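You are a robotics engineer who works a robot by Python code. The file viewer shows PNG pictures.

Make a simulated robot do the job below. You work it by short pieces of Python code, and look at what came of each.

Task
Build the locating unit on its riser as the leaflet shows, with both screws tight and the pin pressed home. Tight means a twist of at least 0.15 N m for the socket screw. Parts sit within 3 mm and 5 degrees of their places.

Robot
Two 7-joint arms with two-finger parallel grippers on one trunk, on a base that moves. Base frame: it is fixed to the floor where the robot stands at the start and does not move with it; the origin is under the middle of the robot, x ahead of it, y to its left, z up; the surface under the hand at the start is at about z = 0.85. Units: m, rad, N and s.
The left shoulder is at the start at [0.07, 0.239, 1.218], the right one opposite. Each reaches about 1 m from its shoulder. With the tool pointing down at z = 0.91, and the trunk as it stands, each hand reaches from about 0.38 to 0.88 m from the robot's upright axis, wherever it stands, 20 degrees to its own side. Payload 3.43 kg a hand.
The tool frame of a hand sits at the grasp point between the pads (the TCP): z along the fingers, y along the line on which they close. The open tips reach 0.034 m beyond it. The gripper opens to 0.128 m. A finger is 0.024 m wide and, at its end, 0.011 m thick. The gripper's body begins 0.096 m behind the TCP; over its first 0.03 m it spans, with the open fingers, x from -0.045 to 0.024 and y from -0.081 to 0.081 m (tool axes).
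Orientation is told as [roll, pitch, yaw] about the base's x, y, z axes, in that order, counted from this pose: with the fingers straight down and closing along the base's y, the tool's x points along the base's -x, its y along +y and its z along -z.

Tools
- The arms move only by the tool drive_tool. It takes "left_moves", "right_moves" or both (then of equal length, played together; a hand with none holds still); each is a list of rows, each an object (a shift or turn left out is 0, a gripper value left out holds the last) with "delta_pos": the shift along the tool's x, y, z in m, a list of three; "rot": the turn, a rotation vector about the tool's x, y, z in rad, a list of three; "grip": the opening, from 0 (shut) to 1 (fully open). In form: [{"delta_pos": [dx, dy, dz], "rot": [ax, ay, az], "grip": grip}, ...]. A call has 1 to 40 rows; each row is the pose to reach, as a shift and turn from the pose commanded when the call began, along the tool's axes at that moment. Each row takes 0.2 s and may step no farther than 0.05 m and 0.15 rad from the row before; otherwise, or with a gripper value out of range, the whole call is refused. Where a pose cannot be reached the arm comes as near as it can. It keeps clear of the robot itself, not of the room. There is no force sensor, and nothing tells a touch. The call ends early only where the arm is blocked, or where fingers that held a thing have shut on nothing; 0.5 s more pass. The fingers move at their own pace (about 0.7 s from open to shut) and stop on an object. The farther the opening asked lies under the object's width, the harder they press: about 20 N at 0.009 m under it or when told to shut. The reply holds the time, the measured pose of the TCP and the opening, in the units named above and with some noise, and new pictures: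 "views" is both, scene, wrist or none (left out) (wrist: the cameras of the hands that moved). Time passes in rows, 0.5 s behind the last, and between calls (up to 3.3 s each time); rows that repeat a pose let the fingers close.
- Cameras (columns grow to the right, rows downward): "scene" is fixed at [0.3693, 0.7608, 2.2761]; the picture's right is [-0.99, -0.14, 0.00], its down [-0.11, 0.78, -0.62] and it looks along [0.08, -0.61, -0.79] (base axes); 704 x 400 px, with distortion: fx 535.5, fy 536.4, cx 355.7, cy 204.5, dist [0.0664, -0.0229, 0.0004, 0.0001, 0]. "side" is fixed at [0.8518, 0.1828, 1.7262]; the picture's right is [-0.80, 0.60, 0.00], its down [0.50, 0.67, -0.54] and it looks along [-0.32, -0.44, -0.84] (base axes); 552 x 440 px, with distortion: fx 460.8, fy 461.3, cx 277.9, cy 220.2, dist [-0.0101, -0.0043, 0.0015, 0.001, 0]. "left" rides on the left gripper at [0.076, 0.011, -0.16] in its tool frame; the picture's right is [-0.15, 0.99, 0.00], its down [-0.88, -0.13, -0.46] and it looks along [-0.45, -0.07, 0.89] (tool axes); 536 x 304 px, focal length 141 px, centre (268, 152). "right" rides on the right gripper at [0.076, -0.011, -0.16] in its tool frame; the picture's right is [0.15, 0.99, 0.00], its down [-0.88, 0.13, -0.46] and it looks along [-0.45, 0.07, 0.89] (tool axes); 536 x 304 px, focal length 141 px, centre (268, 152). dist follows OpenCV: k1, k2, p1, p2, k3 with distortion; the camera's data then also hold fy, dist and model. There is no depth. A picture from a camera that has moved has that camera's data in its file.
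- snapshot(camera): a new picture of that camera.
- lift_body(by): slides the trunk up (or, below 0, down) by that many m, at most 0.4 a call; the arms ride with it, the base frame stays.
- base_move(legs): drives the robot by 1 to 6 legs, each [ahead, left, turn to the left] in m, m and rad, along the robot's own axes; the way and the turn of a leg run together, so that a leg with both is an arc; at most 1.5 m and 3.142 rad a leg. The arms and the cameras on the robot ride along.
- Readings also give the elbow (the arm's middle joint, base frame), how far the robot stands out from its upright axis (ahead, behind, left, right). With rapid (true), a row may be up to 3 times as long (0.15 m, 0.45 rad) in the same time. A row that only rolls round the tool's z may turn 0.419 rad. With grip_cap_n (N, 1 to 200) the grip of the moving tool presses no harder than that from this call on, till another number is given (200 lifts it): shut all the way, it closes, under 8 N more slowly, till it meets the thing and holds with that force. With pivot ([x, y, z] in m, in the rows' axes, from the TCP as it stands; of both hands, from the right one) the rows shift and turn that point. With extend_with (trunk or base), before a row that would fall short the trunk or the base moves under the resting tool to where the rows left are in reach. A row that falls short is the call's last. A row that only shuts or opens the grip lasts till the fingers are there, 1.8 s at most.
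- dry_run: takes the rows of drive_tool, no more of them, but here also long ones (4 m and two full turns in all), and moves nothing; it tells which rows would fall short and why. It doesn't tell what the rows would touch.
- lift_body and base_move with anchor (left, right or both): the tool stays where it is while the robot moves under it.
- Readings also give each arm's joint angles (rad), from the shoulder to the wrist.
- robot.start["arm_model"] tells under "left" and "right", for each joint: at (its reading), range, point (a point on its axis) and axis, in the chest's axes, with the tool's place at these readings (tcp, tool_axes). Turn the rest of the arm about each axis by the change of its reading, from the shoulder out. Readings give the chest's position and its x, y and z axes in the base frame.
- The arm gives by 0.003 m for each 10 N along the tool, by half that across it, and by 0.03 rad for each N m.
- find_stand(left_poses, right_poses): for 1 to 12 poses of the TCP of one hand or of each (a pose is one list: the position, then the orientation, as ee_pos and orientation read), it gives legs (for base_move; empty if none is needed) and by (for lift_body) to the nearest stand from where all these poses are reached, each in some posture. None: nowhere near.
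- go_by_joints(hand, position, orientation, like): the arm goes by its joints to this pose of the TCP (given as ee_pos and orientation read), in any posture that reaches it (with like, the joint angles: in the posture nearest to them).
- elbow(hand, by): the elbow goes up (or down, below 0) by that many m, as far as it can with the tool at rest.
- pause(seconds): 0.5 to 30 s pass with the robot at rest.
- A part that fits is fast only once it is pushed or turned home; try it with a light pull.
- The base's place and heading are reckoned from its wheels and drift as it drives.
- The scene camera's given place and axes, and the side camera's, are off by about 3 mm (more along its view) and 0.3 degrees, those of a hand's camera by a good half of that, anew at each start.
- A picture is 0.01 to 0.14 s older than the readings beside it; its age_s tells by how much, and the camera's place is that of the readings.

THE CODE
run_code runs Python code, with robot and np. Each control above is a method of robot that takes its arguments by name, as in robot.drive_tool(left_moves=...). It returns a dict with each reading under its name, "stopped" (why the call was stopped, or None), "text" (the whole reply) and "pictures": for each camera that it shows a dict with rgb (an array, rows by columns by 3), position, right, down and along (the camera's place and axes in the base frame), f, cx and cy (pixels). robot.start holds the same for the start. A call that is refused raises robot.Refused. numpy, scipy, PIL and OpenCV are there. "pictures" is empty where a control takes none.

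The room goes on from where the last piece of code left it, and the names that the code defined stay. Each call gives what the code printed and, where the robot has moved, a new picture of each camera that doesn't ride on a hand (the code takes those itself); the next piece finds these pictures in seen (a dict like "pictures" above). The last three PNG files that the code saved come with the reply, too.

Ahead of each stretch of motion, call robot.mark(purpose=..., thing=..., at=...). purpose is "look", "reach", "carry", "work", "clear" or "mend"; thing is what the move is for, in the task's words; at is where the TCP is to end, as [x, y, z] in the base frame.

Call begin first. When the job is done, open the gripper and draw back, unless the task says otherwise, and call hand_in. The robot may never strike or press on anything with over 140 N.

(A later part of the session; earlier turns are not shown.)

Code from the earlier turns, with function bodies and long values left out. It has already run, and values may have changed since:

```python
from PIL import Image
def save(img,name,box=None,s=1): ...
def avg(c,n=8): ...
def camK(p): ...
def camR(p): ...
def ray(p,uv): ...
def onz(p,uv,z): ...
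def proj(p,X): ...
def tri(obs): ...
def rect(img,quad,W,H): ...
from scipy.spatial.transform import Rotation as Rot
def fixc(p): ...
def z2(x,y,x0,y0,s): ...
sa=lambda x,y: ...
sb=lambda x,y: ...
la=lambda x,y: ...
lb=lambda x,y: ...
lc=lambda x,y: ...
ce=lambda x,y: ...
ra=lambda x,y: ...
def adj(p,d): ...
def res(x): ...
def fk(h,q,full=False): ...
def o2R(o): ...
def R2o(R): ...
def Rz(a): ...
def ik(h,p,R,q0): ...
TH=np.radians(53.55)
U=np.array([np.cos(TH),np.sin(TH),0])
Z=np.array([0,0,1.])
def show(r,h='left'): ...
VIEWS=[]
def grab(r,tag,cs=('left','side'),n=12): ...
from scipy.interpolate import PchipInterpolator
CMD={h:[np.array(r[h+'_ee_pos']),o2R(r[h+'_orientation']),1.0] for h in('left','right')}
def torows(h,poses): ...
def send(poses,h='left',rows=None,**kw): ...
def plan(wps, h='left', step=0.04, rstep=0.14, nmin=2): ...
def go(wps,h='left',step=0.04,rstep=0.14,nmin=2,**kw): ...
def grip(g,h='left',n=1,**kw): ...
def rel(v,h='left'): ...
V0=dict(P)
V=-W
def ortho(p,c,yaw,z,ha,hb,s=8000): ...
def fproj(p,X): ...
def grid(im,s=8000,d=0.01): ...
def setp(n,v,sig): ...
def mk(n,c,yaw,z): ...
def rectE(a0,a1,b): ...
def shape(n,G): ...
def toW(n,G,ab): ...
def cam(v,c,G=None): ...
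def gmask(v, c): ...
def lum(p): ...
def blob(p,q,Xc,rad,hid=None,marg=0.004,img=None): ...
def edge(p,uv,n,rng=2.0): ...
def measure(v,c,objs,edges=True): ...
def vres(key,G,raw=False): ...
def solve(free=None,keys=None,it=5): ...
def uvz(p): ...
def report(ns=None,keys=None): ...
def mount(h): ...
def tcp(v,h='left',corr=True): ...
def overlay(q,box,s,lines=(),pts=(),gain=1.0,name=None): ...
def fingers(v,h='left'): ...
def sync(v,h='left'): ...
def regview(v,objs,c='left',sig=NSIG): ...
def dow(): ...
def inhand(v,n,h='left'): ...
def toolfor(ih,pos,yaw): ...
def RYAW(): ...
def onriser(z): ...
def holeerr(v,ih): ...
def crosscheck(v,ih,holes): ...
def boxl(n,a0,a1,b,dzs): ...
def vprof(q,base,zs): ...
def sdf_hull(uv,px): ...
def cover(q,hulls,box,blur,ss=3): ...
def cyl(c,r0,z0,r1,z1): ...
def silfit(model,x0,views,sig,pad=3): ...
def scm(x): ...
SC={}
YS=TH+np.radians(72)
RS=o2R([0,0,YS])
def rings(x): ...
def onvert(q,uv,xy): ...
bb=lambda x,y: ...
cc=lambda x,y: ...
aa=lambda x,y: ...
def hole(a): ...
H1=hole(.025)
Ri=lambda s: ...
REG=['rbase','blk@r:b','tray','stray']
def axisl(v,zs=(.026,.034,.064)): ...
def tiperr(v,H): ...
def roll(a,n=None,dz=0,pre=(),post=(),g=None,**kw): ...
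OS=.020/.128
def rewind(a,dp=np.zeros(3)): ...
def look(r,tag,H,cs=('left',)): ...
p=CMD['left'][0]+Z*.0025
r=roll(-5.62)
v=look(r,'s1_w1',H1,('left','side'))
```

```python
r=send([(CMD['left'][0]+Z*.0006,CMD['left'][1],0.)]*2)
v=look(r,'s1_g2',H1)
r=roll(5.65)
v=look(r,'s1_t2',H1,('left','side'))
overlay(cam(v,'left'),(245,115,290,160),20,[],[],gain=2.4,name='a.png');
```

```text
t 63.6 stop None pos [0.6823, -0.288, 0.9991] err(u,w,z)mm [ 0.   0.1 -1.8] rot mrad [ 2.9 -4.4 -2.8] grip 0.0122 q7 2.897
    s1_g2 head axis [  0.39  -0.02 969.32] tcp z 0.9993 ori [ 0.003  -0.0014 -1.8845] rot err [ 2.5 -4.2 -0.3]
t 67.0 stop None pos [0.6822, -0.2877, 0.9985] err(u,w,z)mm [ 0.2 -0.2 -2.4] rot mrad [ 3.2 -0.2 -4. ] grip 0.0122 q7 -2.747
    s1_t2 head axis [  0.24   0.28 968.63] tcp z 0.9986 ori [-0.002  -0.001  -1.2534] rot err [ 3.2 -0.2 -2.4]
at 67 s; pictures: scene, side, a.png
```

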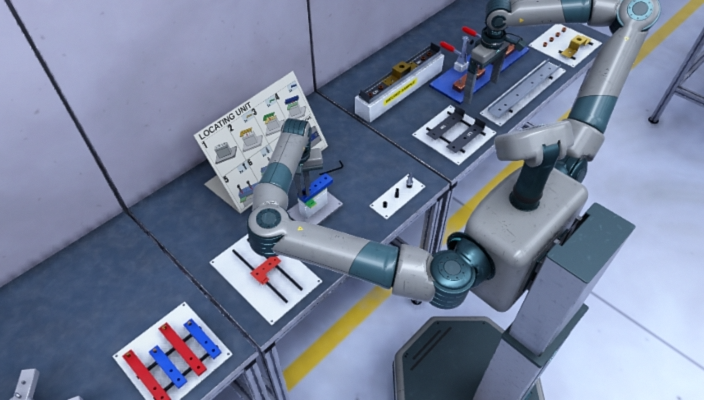

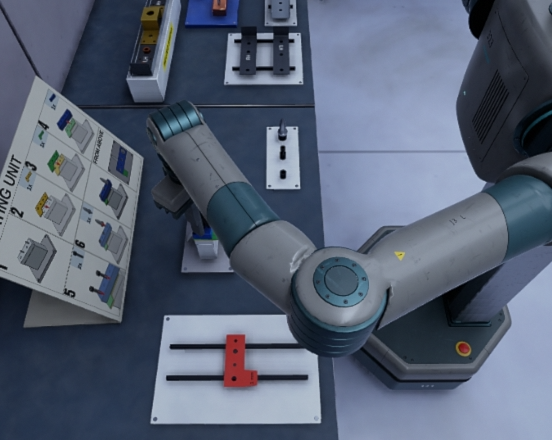

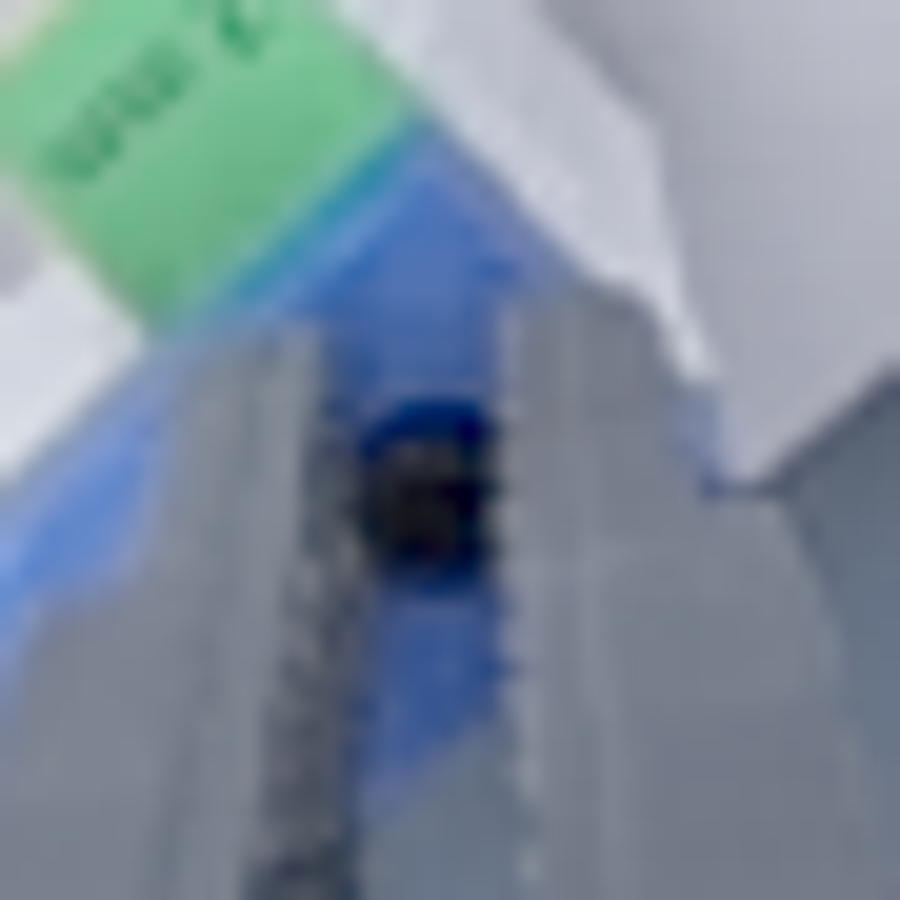

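```python
def stroke(tag,H,a=5.65,dz0=0):
    r=roll(-a,pre=[OS],g=OS,post=[OS,0.]) if not dz0 else None
    v1=look(r,tag+'_g',H,('left','side'));z0=(tcp(v1)[0][2],r['left_ee_pos'][2])
    r=roll(a)
    v2=look(r,tag+'_t',H,('left','side'));z1=(tcp(v2)[0][2],r['left_ee_pos'][2])
    adv=(np.array(z0)-z1)*1e3;print('>>>',tag,'advance',adv);return r,v1,v2,adv
ims=[]
for k in (3,4):
    r,v1,v,adv=stroke('s1_%d'%k,H1)
    ims.append(np.hstack([overlay(cam(x,'left'),(252,122,282,152),16,gain=2.6) for x in(v1,v)]+[overlay(cam(v1,'side'),(187,210,217,240),16,gain=2.2)]))
    if adv[0]<.25:break
Image.fromarray(np.vstack(ims)).save('a.png')
```

```text
t 71.3 stop None pos [0.6831, -0.287, 1.0006] err(u,w,z)mm [ 1.3  0.1 -0.3] rot mrad [-1.1 -7.2  3.2] grip 0.0123 q7 2.901
    s1_3_g head axis [  0.21  -0.08 970.08] tcp z 1.0001 ori [ 0.0065 -0.0052 -1.8813] rot err [-2.1 -6.4  3. ]
t 74.7 stop None pos [0.6829, -0.2876, 1.0] err(u,w,z)mm [ 0.7  0.3 -0.9] rot mrad [-1.5 -1.8  2. ] grip 0.0123 q7 -2.74
    s1_3_t head axis [  0.26  -0.09 969.13] tcp z 0.9991 ori [-0.002  -0.0058 -1.2481] rot err [-1.3 -1.7  2.9]
>>> s1_3 advance [0.9507 0.6   ]
t 79.0 stop None pos [0.6845, -0.2894, 1.0005] err(u,w,z)mm [ 0.2  2.7 -0.4] rot mrad [ 4.5 -2.8 -4.8] grip 0.0117 q7 2.894
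    s1_4_g head axis [ -0.21  -0.54 970.16] tcp z 1.0002 ori [-0.0002 -0.     -1.887 ] rot err [ 4.9 -1.6 -2.8]
t 82.4 stop None pos [0.6829, -0.2883, 0.9995] err(u,w,z)mm [ 0.2  0.8 -1.4] rot mrad [-1.5 -4.9 -6. ] grip 0.0117 q7 -2.744
    s1_4_t head axis [ -0.01  -0.36 969.28] tcp z 0.9993 ori [ 0.0001 -0.0061 -1.2561] rot err [-0.9 -3.8 -5.1]
>>> s1_4 advance [0.8829 1.    ]
at 82 s; pictures: scene, side, a.png
```

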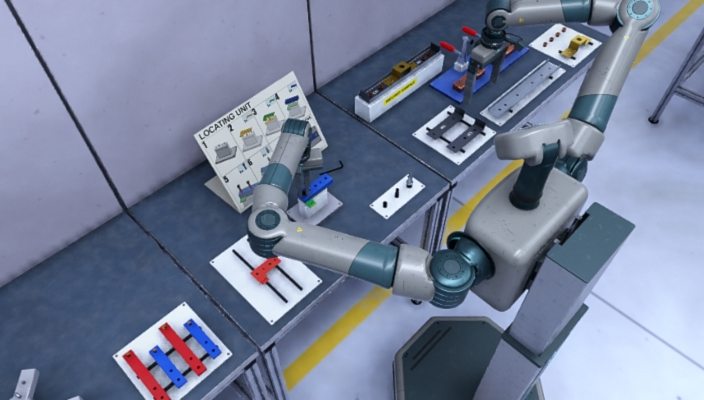

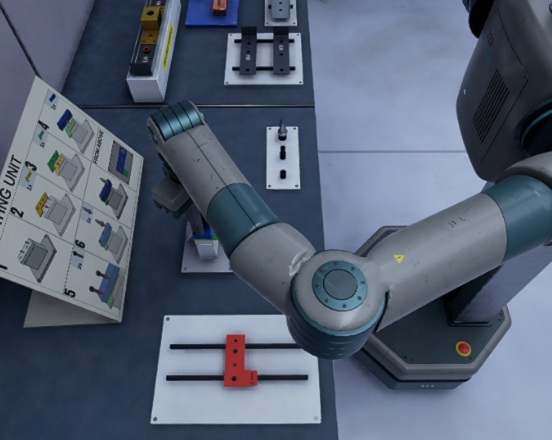

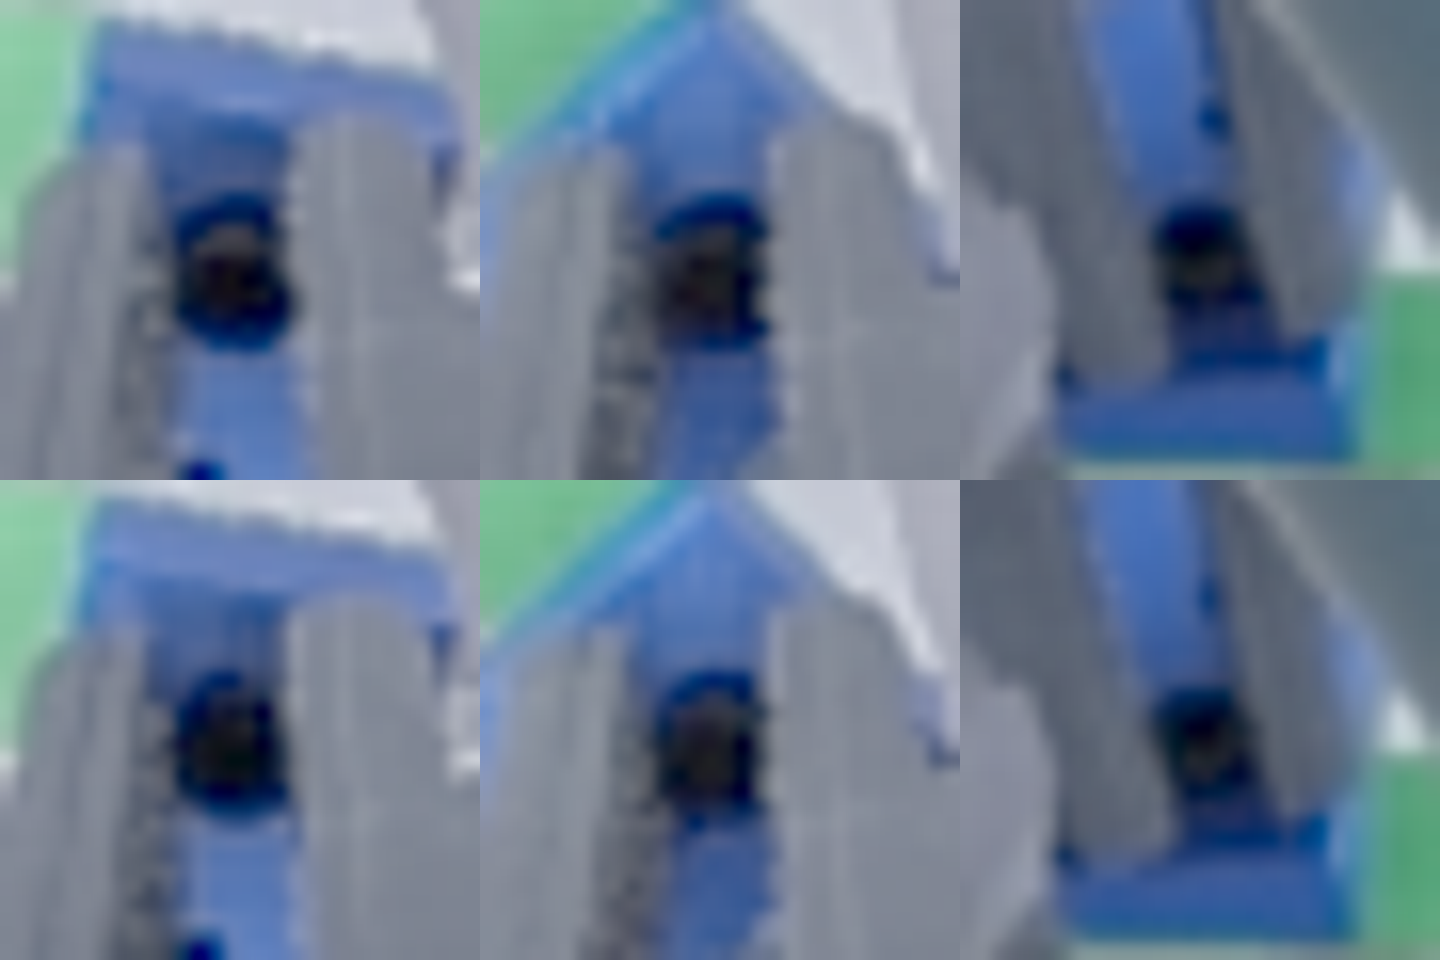

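```python
def lag(v): return Rot.from_matrix(tcp(v)[1]@CMD['left'][1].T).as_rotvec()[2]*1e3
def partial(tag,H,parts,r,v1):
    l0=lag(v1);w0=r['left_grip_width'];z0=tcp(v1)[0][2];tot=0
    for i,a in enumerate(parts):
        r=roll(a);tot+=a;v2=look(r,tag+'_p%d'%i,H)
        dl=lag(v2)-l0;dw=(r['left_grip_width']-w0)*1e3;adv=(z0-tcp(v2)[0][2])*1e3
        print('>>> turned',round(tot,2),'lag',round(dl,1),'dw',round(dw,2),'adv',round(adv,2))
        if dl>3.5 or abs(dw)>.25: return r,v2,True,tot
    return r,v2,False,tot
r=send([(CMD['left'][0]-Z*.0005,CMD['left'][1],OS)])
r=roll(-5.65,post=[OS,0.])
v1=look(r,'s1_5_g',H1)
r,v,seated,tot=partial('s1_5',H1,[2.4,1.62,1.62],r,v1);print(seated)
overlay(cam(v,'left'),(245,115,290,160),20,[],[],gain=2.4,name='a.png');
```

```text
t 83.2 stop None pos [0.6833, -0.286, 0.9994] err(u,w,z)mm [ 2.2 -0.3 -1. ] rot mrad [-1.2 -2.7  1. ] grip 0.0199 q7 -2.737
t 87.1 stop None pos [0.6838, -0.2885, 1.0008] err(u,w,z)mm [0.5 1.6 0.4] rot mrad [ 5.2 -4.   0.2] grip 0.0121 q7 2.896
    s1_5_g head axis [ -0.09  -0.2  970.3 ] tcp z 1.0003 ori [ 0.0014  0.0001 -1.8846] rot err [ 4.5 -3.2 -0.4]
t 88.9 stop None pos [0.6838, -0.288, 1.0004] err(u,w,z)mm [0.9 1.3 0. ] rot mrad [ 4.3 -5.4  1. ] grip 0.0118 q7 0.506
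    s1_5_p0 head axis [  0.32   0.17 969.53] tcp z 0.9995 ori [0.0009 0.0007 2.0004] rot err [ 3.8 -1.2  1.4]
>>> turned 2.4 lag 1.7 dw -0.3 adv 0.77
True
at 89 s; pictures: scene, side, a.png
```

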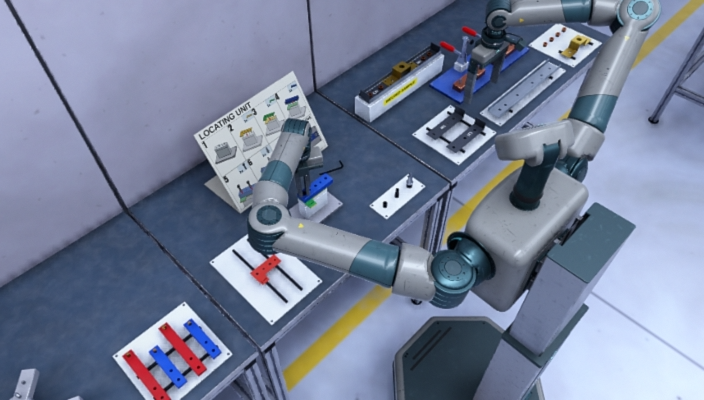

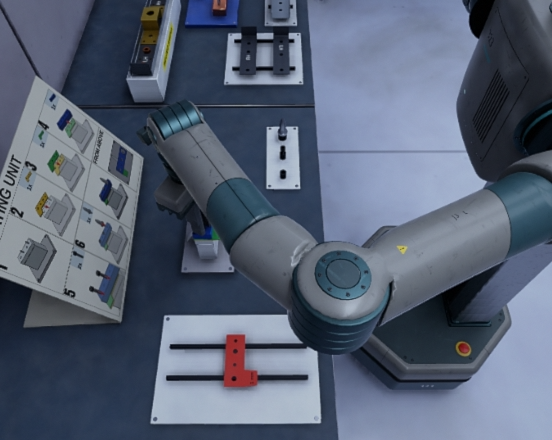

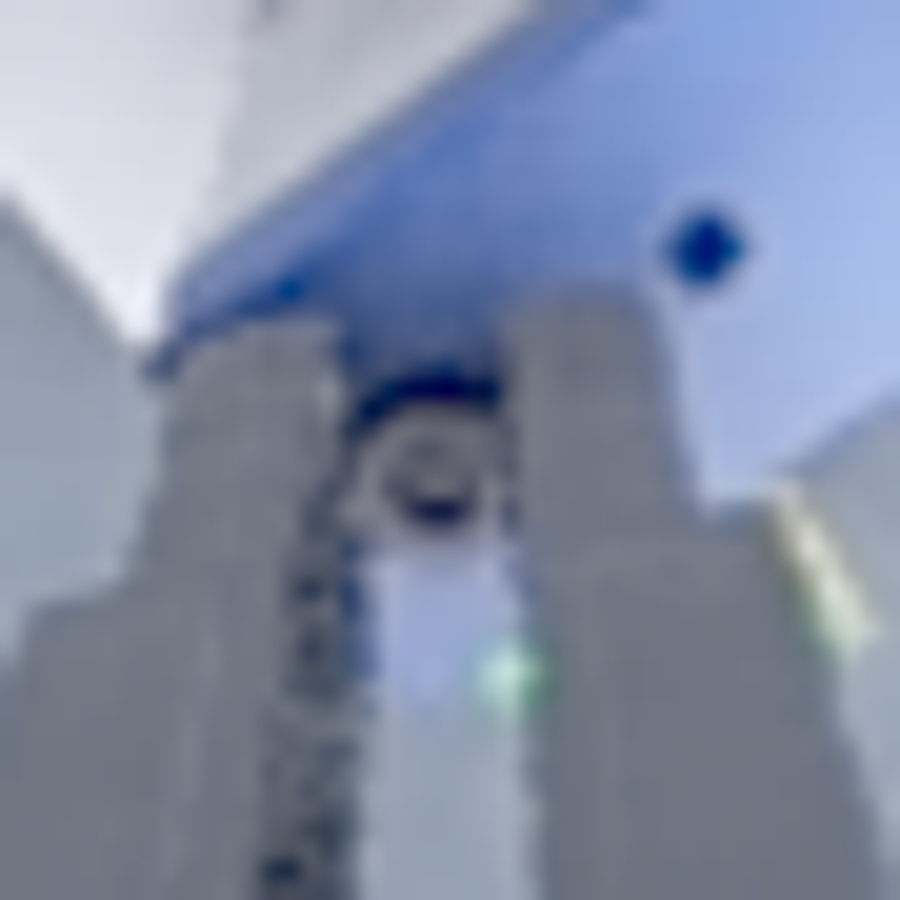

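```python
def partial(tag,H,parts,l0,z0,lim=4):
    tot=0
    for i,a in enumerate(parts):
        r=roll(a);tot+=a;v2=look(r,tag+'_p%d'%i,H)
        dl=lag(v2)-l0;adv=(z0-tcp(v2)[0][2])*1e3
        print('>>> turned',round(tot,2),'lag',round(dl,1),'w',r['left_grip_width'],'adv',round(adv,2))
        if dl>lim: return r,v2,True,tot
    return r,v2,False,tot
r,v,seated,tot=partial('s1_5b',H1,[1.62,1.62],lag(v1),tcp(v1)[0][2]);print(seated)
overlay(cam(v,'left'),(245,115,290,160),20,[],[],gain=2.4,name='a.png');
```

```text
t 90.2 stop None pos [0.6828, -0.2881, 0.9996] err(u,w,z)mm [ 0.3  0.6 -0.8] rot mrad [ 4.1 -5.3  0. ] grip 0.0118 q7 -1.108
    s1_5b_p0 head axis [ -0.33   0.21 969.99] tcp z 1.0 ori [-0.0016 -0.0043  0.379 ] rot err [ 4.9 -6.3  0. ]
>>> turned 1.62 lag -2399.6 w 0.0118 adv 0.31
t 91.5 stop None pos [0.6828, -0.2877, 1.0009] err(u,w,z)mm [0.6 0.3 0.5] rot mrad [  4.6 -10.3  -2. ] grip 0.0123 q7 -2.726
    s1_5b_p1 head axis [  0.03  -0.09 969.88] tcp z 0.9999 ori [ 0.0065 -0.0031 -1.241 ] rot err [ 4.  -8.9 -0. ]
>>> turned 3.24 lag -2399.6 w 0.0123 adv 0.42
False
at 91 s; pictures: scene, side, a.png
```

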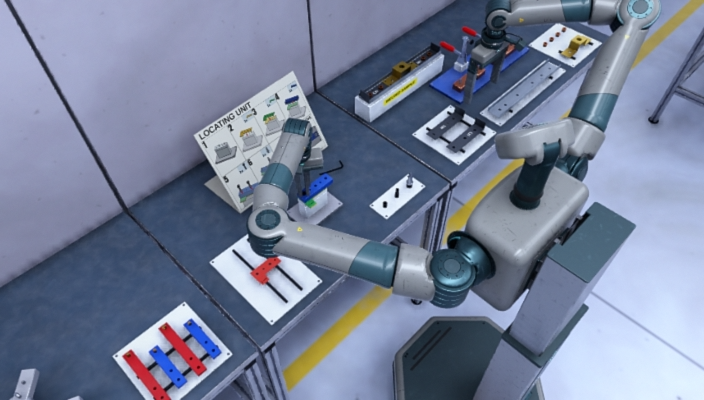

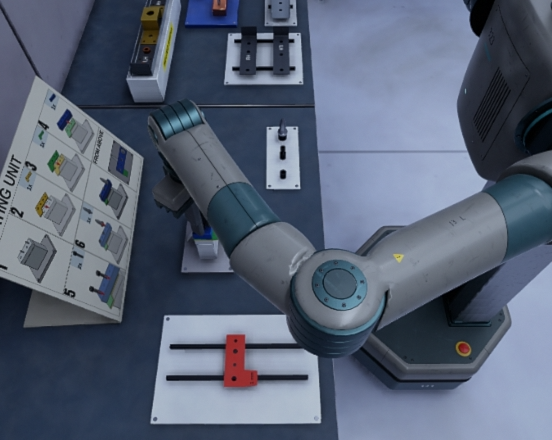

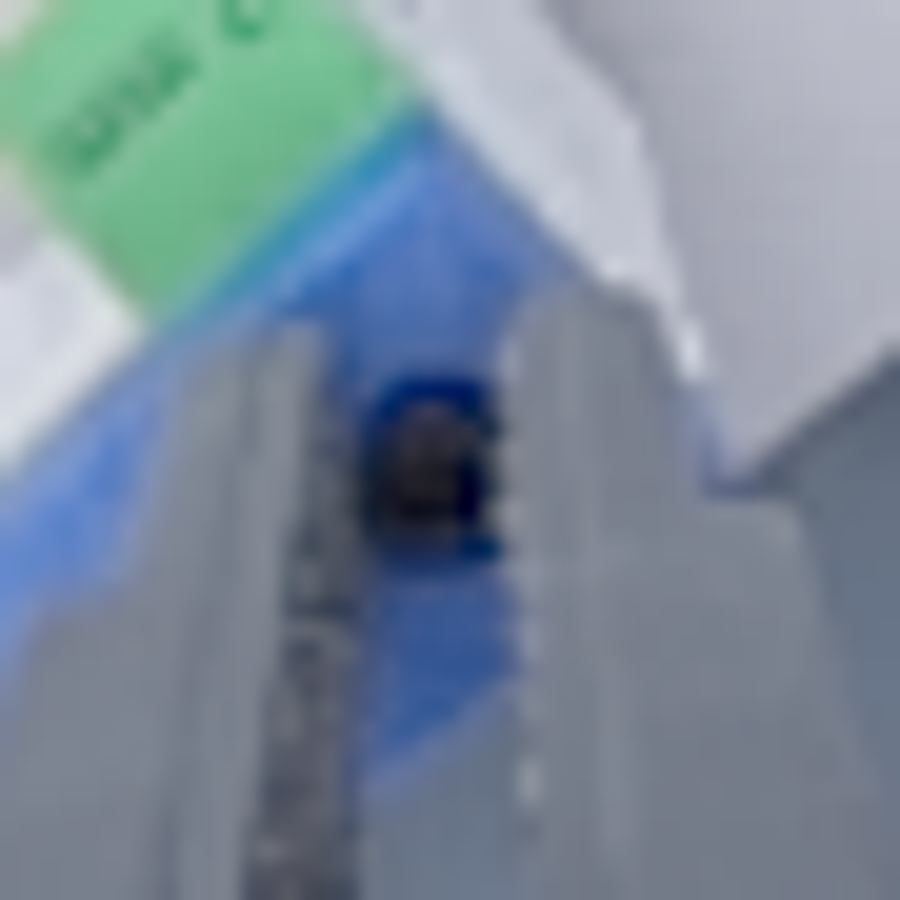

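```python
zfree=tcp(v)[0][2];p0=CMD['left'][0].copy()
r=go([(p0-Z*.009,None,None)],step=.004)
va=look(r,'s1_push',H1)
r=roll(.2)
vb=look(r,'s1_pushturn',H1)
print('sink under load',(zfree-tcp(va)[0][2])*1e3,'after turning',(zfree-tcp(vb)[0][2])*1e3)
v=vb
overlay(cam(v,'left'),(245,115,290,160),20,[],[],gain=2.4,name='a.png');
```

```text
t 92.5 stop None pos [0.6829, -0.287, 0.9987] err(u,w,z)mm [ 1.2 -0.   7.3] rot mrad [-0.2 -8.8 -2. ] grip 0.0123 q7 -2.733
    s1_push head axis [ -0.01  -0.06 968.75] tcp z 0.9987 ori [ 0.0043 -0.0061 -1.2427] rot err [ 0.5 -7.8 -1.7]
t 93.1 stop None pos [0.6836, -0.2879, 0.9991] err(u,w,z)mm [0.9 1.1 7.7] rot mrad [-3.  -3.8  4. ] grip 0.0121 q7 -2.929
    s1_pushturn head axis [ -0.72  -0.89 968.66] tcp z 0.9987 ori [ 0.0002 -0.0072 -1.4353] rot err [-2.3 -2.9  5.8]
sink under load 1.1314216103310848 after turning 1.2151171153338414
at 93 s; pictures: scene, side, a.png
```

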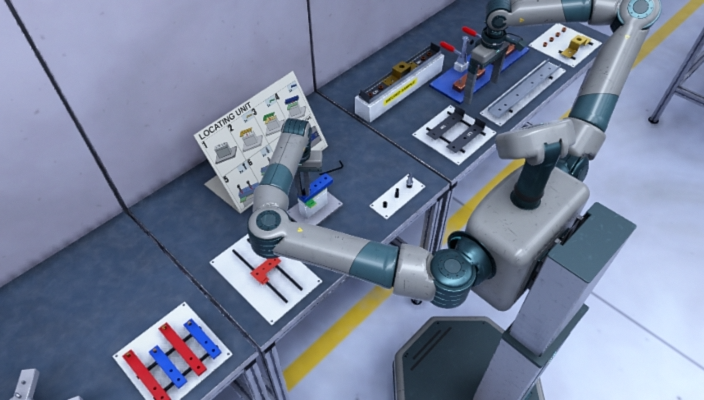

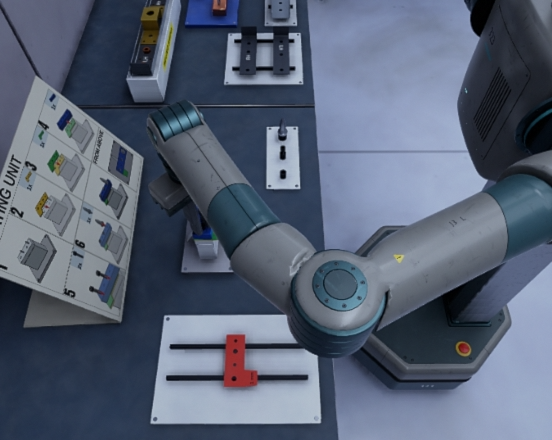

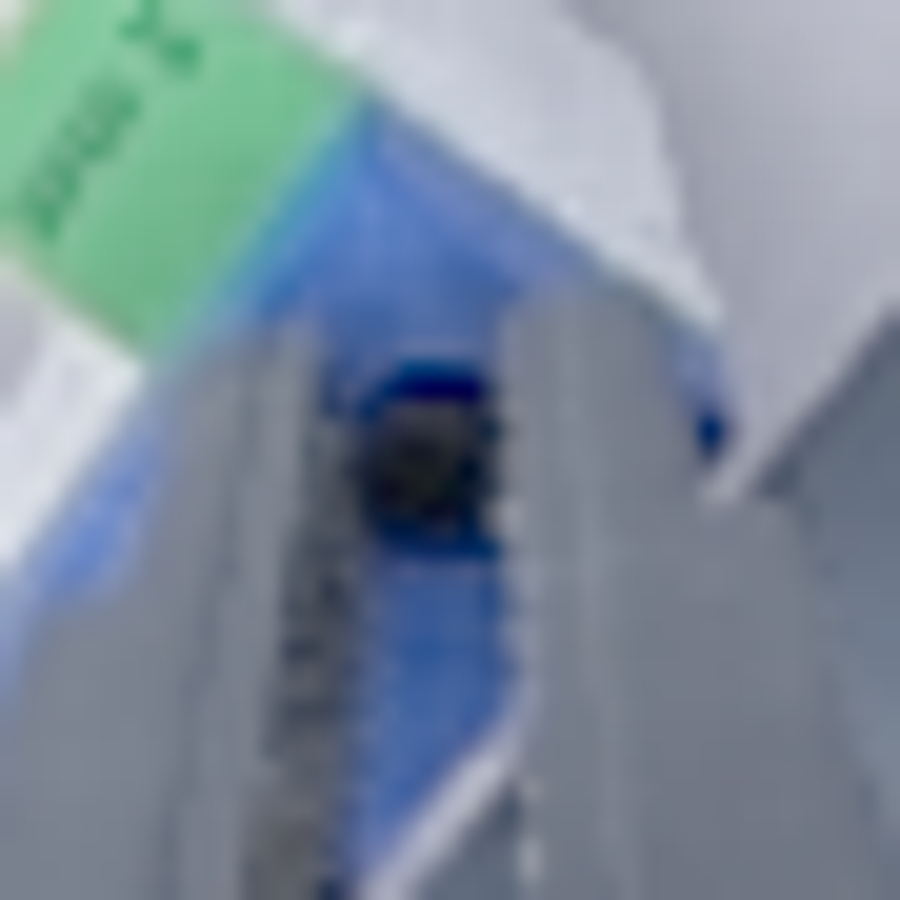

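```python
r=go([(p0+Z*.003,None,None)],step=.006)
va=look(r,'s1_pull',H1)
r=go([(p0+Z*.0065,None,None)],step=.004)
vb=look(r,'s1_pull2',H1);v=vb
for x,d in((va,.003),(vb,.0065)): print('rise',(tcp(x)[0][2]-.9987)*1e3,'force',(zfree+d-tcp(x)[0][2])/.0003)
```

```text
t 94.1 stop None pos [0.6836, -0.2879, 0.9991] err(u,w,z)mm [ 0.9  1.1 -4.3] rot mrad [-1.1 -2.6 -4. ] grip 0.0121 q7 -2.93
    s1_pull head axis [ -0.67  -0.99 968.79] tcp z 0.9988 ori [ 0.001  -0.0065 -1.4442] rot err [-1.5 -3.6 -3.2]
t 94.8 stop None pos [0.6836, -0.2885, 1.0009] err(u,w,z)mm [ 0.4  1.4 -6. ] rot mrad [-0.  -3.4 -3. ] grip 0.0122 q7 -2.93
    s1_pull2 head axis [ -0.34  -0.49 971.34] tcp z 1.0013 ori [ 0.0014 -0.0055 -1.445 ] rot err [-0.5 -3.9 -4. ]
rise 0.08963285213414718 force 13.630381455204493
rise 2.641725391873906 force 16.79007298940549
at 95 s; pictures: scene, side
```

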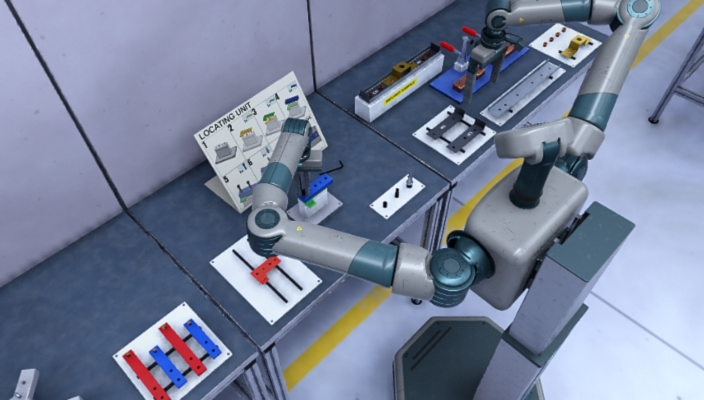

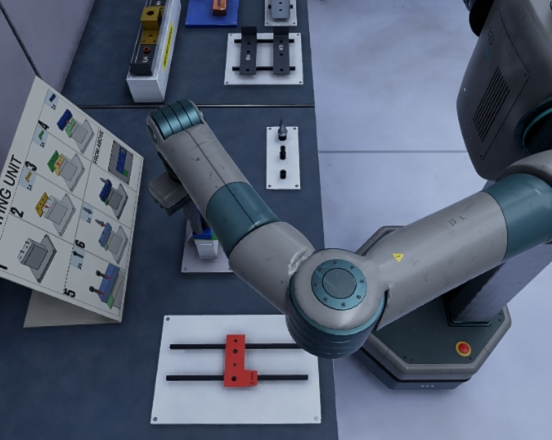

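```python
def goroll(wps,step=.04,rstep=.36,pre=()):
    # wps: (pos, roll about the tool's z from now, grip)
    p0,Rc,g0=CMD['left'];Y=[np.r_[p0,0,g0]]
    for p,a,g in wps: Y.append(np.r_[p,Y[-1][3] if a is None else a,Y[-1][4] if g is None else g])
    Y=np.array(Y);t=np.r_[0,np.cumsum(np.maximum(np.maximum(np.linalg.norm(np.diff(Y[:,:3],axis=0),axis=1)/step,abs(np.diff(Y[:,3]))/rstep),.5))]
    F=PchipInterpolator(t,Y);n=max(2,int(np.ceil(t[-1])))
    while True:
        w=np.minimum(1,np.minimum(np.arange(1,n+1),np.arange(n,0,-1))/2.5);S=F(np.r_[0,np.cumsum(w)/w.sum()*t[-1]])
        if np.linalg.norm(np.diff(S[:,:3],axis=0),axis=1).max()<=step*1.12 and abs(np.diff(S[:,3])).max()<=min(.41,rstep*1.12):break
        n+=1
    rows=[{'delta_pos':[float(x) for x in Rc.T@(y[:3]-p0)],'rot':[0,0,float(y[3])],'grip':float(np.clip(y[4],0,1))} for y in S[1:]]
    return send([(S[-1,:3],Rc@Rz(S[-1,3]),S[-1,4])],rows=rows)
p=CMD['left'][0]-Z*.005;R=CMD['left'][1]
robot.mark(purpose='clear',thing='first screw',at=(p+Z*.02).tolist())
r=send([(p,R,0.),(p,R,.024/.128),(p+Z*.006,R,.024/.128),(p+Z*.02,R,.024/.128)])
v=look(r,'s1_rel',H1,('left','side','scene'));sync(v)
s2=np.r_[SC['s2'][:2],0];a=-(YS-R2o(CMD['left'][1])[2]);print(a)
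robot.mark(purpose='reach',thing='second screw',at=[float(s2[0]),float(s2[1]),0.917])
p0=CMD['left'][0];m=p0*.35+s2*.65;m[2]=1.02
try:
    r=goroll([(m,a*.7,None),(s2+Z*.97,a*.99,None),(s2+Z*.94,a,None)])
    v=grab(r,'above_s2',('left','side','scene'))
    regview(v,['stray','rbase','blk@r:b']);t,R_=tcp(v);print(uvz(t-CMD['left'][0]),R2o(R_)-R2o(RS))
    save(v['left']['rgb'],'a.png',None,2.5)
    overlay(cam(v,'side'),(170,160,240,250),10,gain=1.8,name='b.png')
except robot.Refused as e: print(e)
```

```text
t 96.7 stop None pos [0.6827, -0.2864, 1.0203] err(u,w,z)mm [ 1.6 -0.5 -1.6] rot mrad [ 2.  -3.2 -3. ] grip 0.0238 q7 -2.936
    s1_rel head axis [  0.42   0.38 991.06] tcp z 1.0211 ori [ 0.0013 -0.0035 -1.4447] rot err [ 1.5 -3.6 -3.7]
sync [ 0.32  0.07 -0.81] [ 1.5 -3.6 -3.7]
-3.6360001229391323
row 2 steps farther than a row can; nothing moved
at 97 s; pictures: scene, side
```

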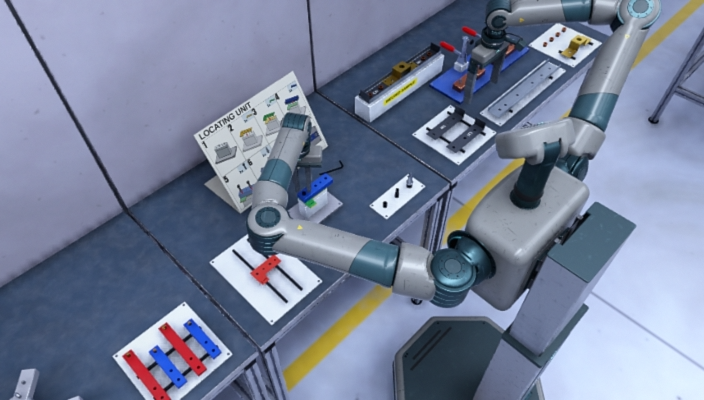

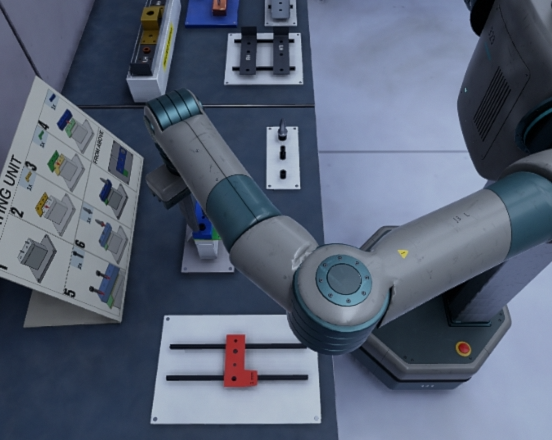

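```python
r=goroll([(m,a*.65,None),(s2+Z*.97,a*.93,None),(s2+Z*.938,a,None)],rstep=.132)
v=grab(r,'above_s2',('left','side','scene'))
regview(v,['stray','rbase','blk@r:b']);t,R_=tcp(v);print(uvz(t-CMD['left'][0]),R2o(R_)-R2o(RS))
x,e=silfit(scm,SC['s2'],[(V0,'side'),(V0,'right'),(VIEWS[0],'left'),(v,'left')]+[(x,'left') for x in VIEWS if x['tag'] in('above_s1','at_s1')],.003,2)
SC['s2']=x;print(uvz([x[0],x[1],0]),x[2:]*1e3,e)
save(v['left']['rgb'],'a.png',None,2.5)
overlay(cam(v,'side'),(160,155,240,250),10,gain=1.8,name='b.png');
```

```text
t 102.7 stop None pos [0.3925, -0.4115, 0.9368] err(u,w,z)mm [-1.2  0.9 -1.2] rot mrad [ 1.2 -2.2  6.7] grip 0.0238 q7 1.386
[-0.97 -0.53 -0.16] [-0.0033  0.003   0.0065]
[ -96.59 -559.43    0.  ] [  7.4771 869.5558   5.824  883.8535 890.2364   5.1496] 0.8097347345107604
at 103 s; pictures: scene, side, a.png, b.png
```

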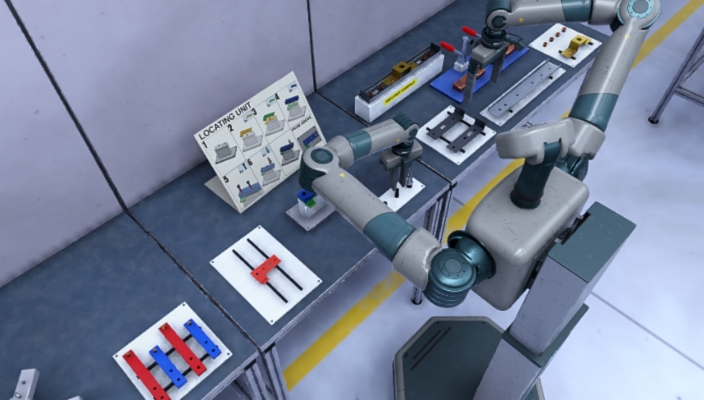

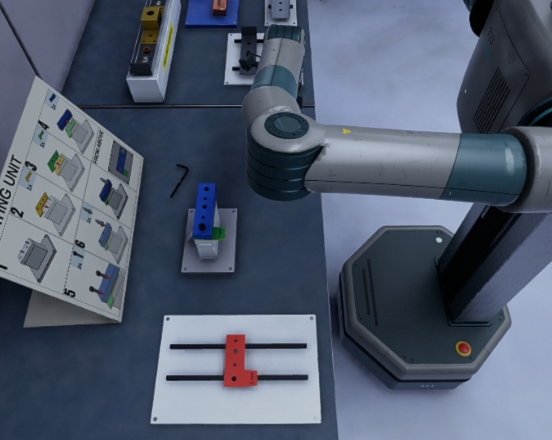

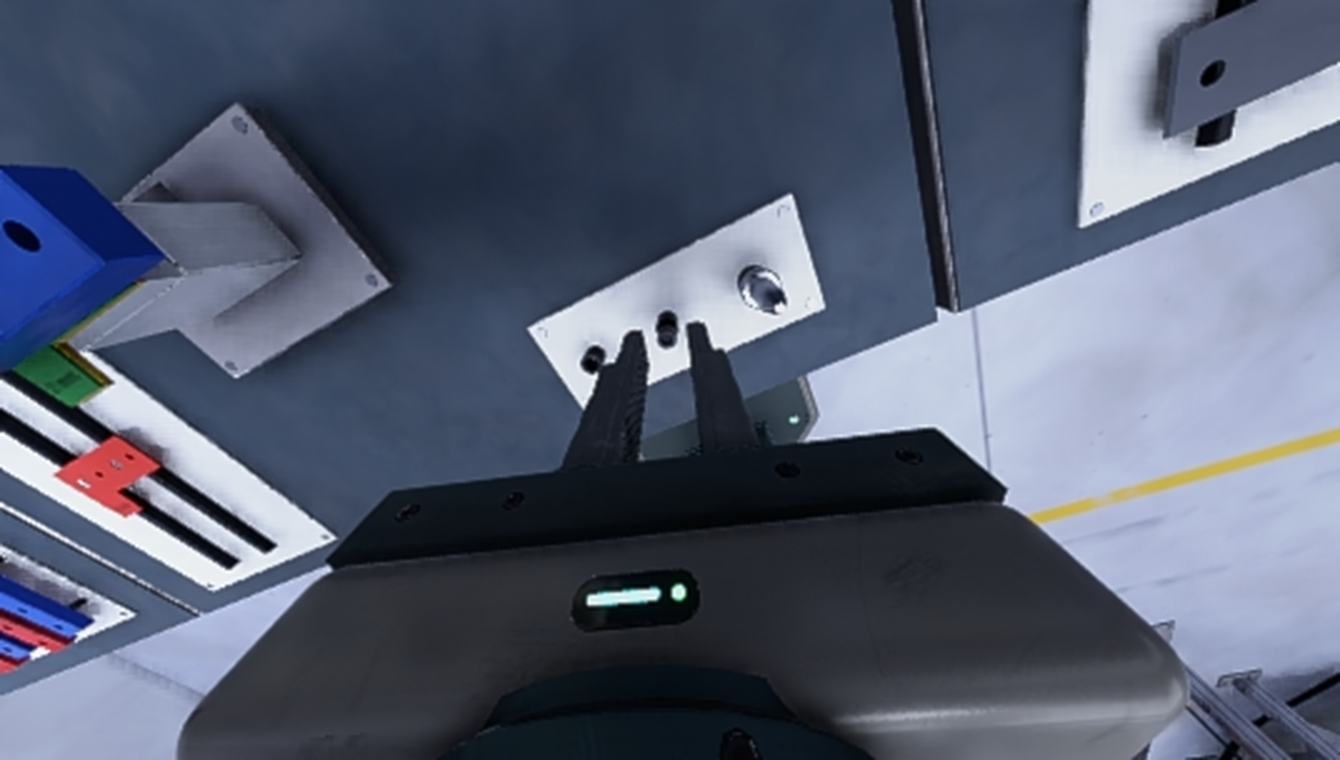

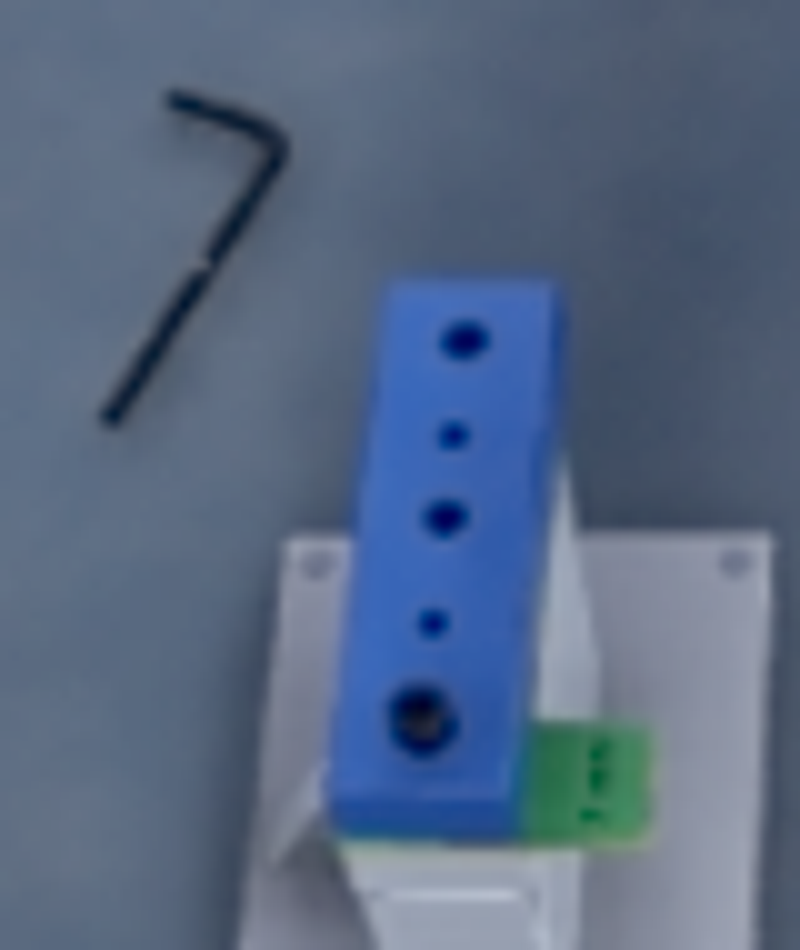

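```python
sync(v)
g=np.r_[SC['s2'][:2],.917]+.0003*U
ps=plan([(g,RS,None)],step=.012)
r=send(ps+[(g,RS,ps[-1][2]),(g,RS,0.)])
v=grab(r,'grip_s2',('left',))
regview(v,['stray','rbase']);t,R_=tcp(v);print(uvz(t-g),R_.T@(t-g),R2o(R_)-R2o(RS))
assert .0105<r['left_grip_width']<.0135
sync(v);H2=hole(-.025);YW=TH+np.pi+.27;RW=o2R([0,0,YW])
robot.mark(purpose='carry',thing='second screw',at=[float(H2[0]),float(H2[1]),1.002])
p0,Rs,_=CMD['left'];rv=Rot.from_matrix(Rs.T@RW).as_rotvec()
Ri=lambda s:Rs@Rot.from_rotvec(rv*s).as_matrix()
m=p0*.6+H2*.4;m[2]=1.04
r=go([(p0+Z*.025,None,None),(p0+Z*.045,Ri(.02),None),(m,Ri(.45),None),(H2+Z*1.048,Ri(.97),None),(H2+Z*1.035,RW,None)],step=.03)
v=grab(r,'s2_hover',('left','side','scene'))
REG=['rbase','tray','stray'];TIP=np.array([0,0.0003,.065])
regview(v,REG);tiperr(v,H2)
overlay(cam(v,'left'),(235,95,300,165),12,[],axisl(v,(.027,.034,.065)),gain=2,name='a.png');
overlay(cam(v,'side'),(185,180,220,220),22,[],axisl(v,(.027,.034,.065))+[H2+Z*.963],gain=2,name='b.png');
overlay(cam(v,'scene'),(300,168,330,198),24,[],axisl(v,(.027,.034,.065))+[H2+Z*.963],gain=1.6,name='c.png');
```

```text
sync [-0.97 -0.53 -0.16] [ 2.8 -2.6  6.5]
t 104.0 stop None pos [0.3941, -0.4085, 0.9182] err(u,w,z)mm [1.8 0.3 1.2] rot mrad [-0.1  3.6 -3.3] grip 0.0121 q7 1.374
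[0.61 0.32 0.28] [-0.0005 -0.0005 -0.0003] [ 0.0049 -0.0036 -0.002 ]
sync [0.61 0.32 0.28] [ 0.   6.1 -2. ]
t 108.4 stop None pos [0.6529, -0.3293, 1.0354] err(u,w,z)mm [-0.8  0.9  0.4] rot mrad [ 0.3 -7.6 -6. ] grip 0.0121 q7 2.889
tip [ -0.76  -1.13 970.85] head [  -1.03   -0.7  1005.85] ori [ 0.0053  0.0042 -1.9416]
at 108 s; pictures: scene, side, a.png, b.png, c.png
```

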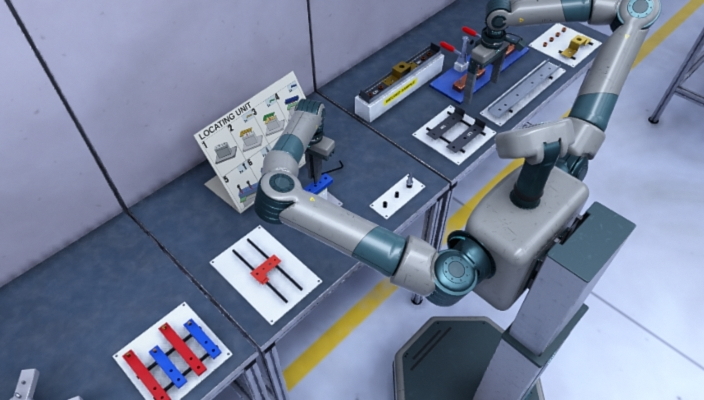

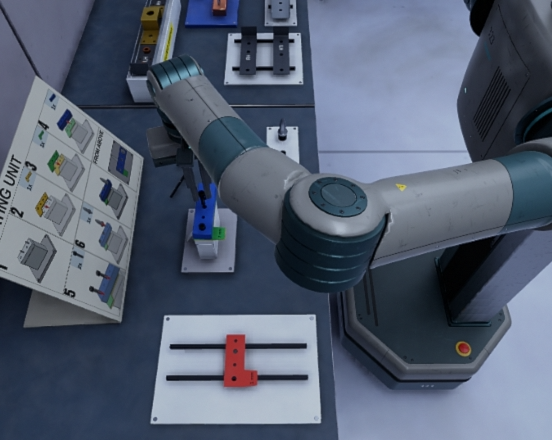

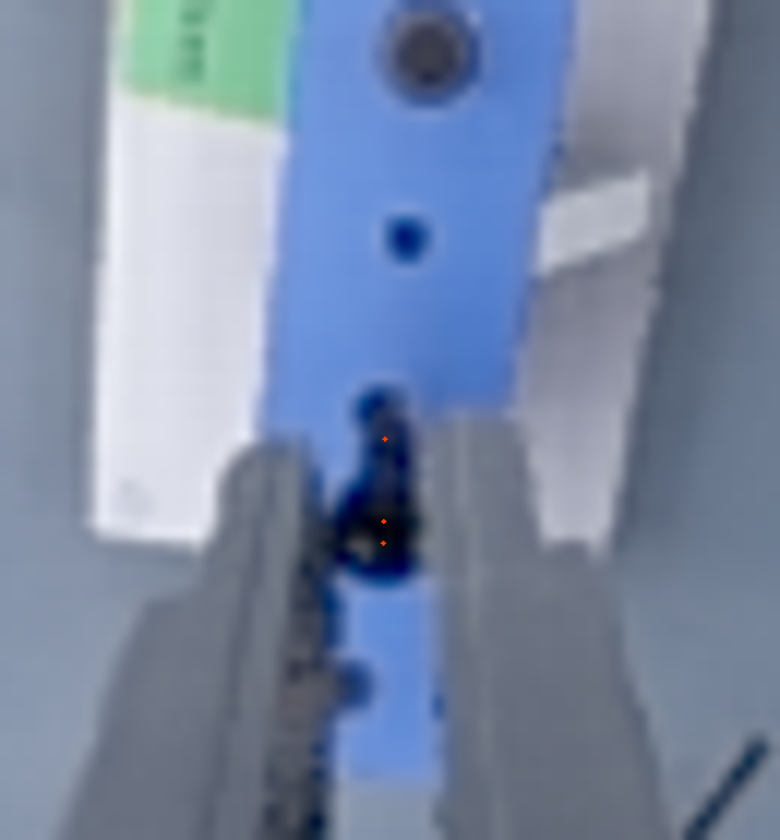

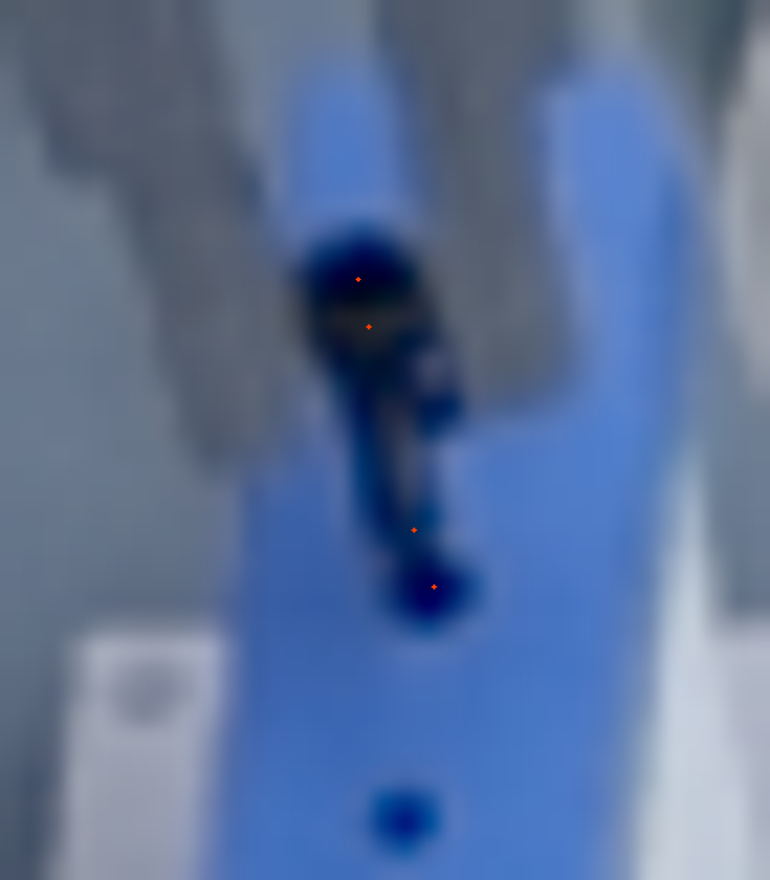

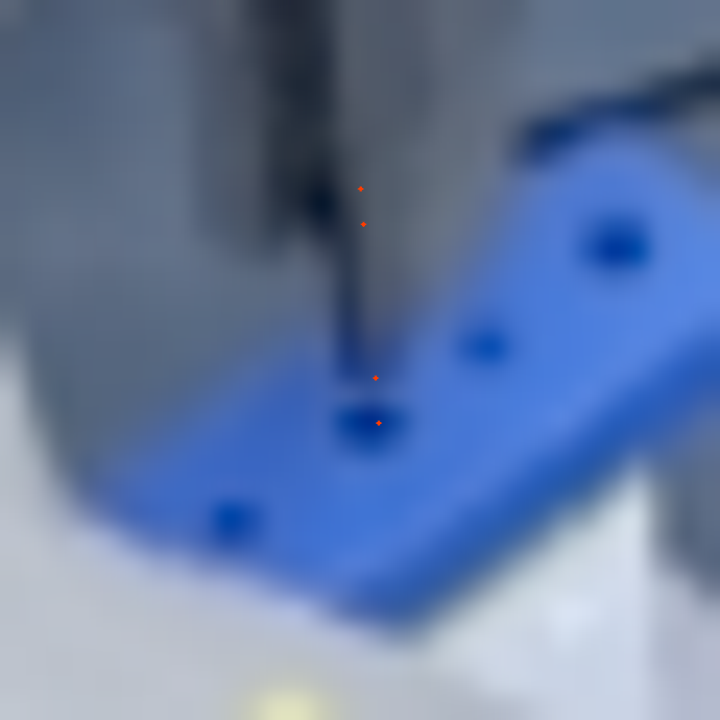

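```python
sync(v)
p=H2+Z*.965-RW@TIP
r=go([(p,RW,None)],step=.005)
v=grab(r,'s2_mouth',('left',));regview(v,REG);e=tiperr(v,H2);e[2]=0
sync(v)
if np.linalg.norm(e)<.0012:
    p=CMD['left'][0]-e*.8
    r=go([(p-Z*.003,None,None),(p-Z*.010,None,None)],step=.004)
    if r['left_ee_pos'][2]-CMD['left'][0][2]<.003:
        r=go([(np.r_[p[:2],.9995],None,None)],step=.005)
    v=look(r,'s2_in',H2,('left','side'))
overlay(cam(v,'left'),(235,95,300,165),12,[],axisl(v,(.027,.034)),gain=2,name='a.png');
overlay(cam(v,'side'),(185,180,220,220),22,[],axisl(v,(.027,.034))+[H2+Z*.963],gain=2,name='b.png');
```

```text
sync [-1.19 -0.58  0.85] [ 2.  -6.4 -4.6]
t 109.2 stop None pos [0.6521, -0.3281, 1.0308] err(u,w,z)mm [-0.3 -0.1  0.8] rot mrad [-1.5  1.6  4. ] grip 0.0121 q7 2.89
tip [ -0.36   0.13 965.28] head [  -0.32    0.39 1000.28] ori [-0.0016 -0.0031 -1.9332]
sync [-0.14  0.08  0.28] [-2.3  2.6  3.7]
t 110.3 stop None pos [0.653, -0.3269, 1.0207] err(u,w,z)mm [ 1.1 -0.1  0.4] rot mrad [ 0.8 -1.   0.2] grip 0.0121 q7 2.894
t 111.7 stop None pos [0.6535, -0.3272, 1.0032] err(u,w,z)mm [1.1 0.4 3.7] rot mrad [-0.6 -4.7  0.2] grip 0.0121 q7 2.902
    s2_in head axis [  0.04   0.03 972.81] tcp z 1.0028 ori [ 0.0019 -0.0031 -1.9318] rot err [-1.2 -3.3  1.5]
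at 112 s; pictures: scene, side, a.png, b.png
```

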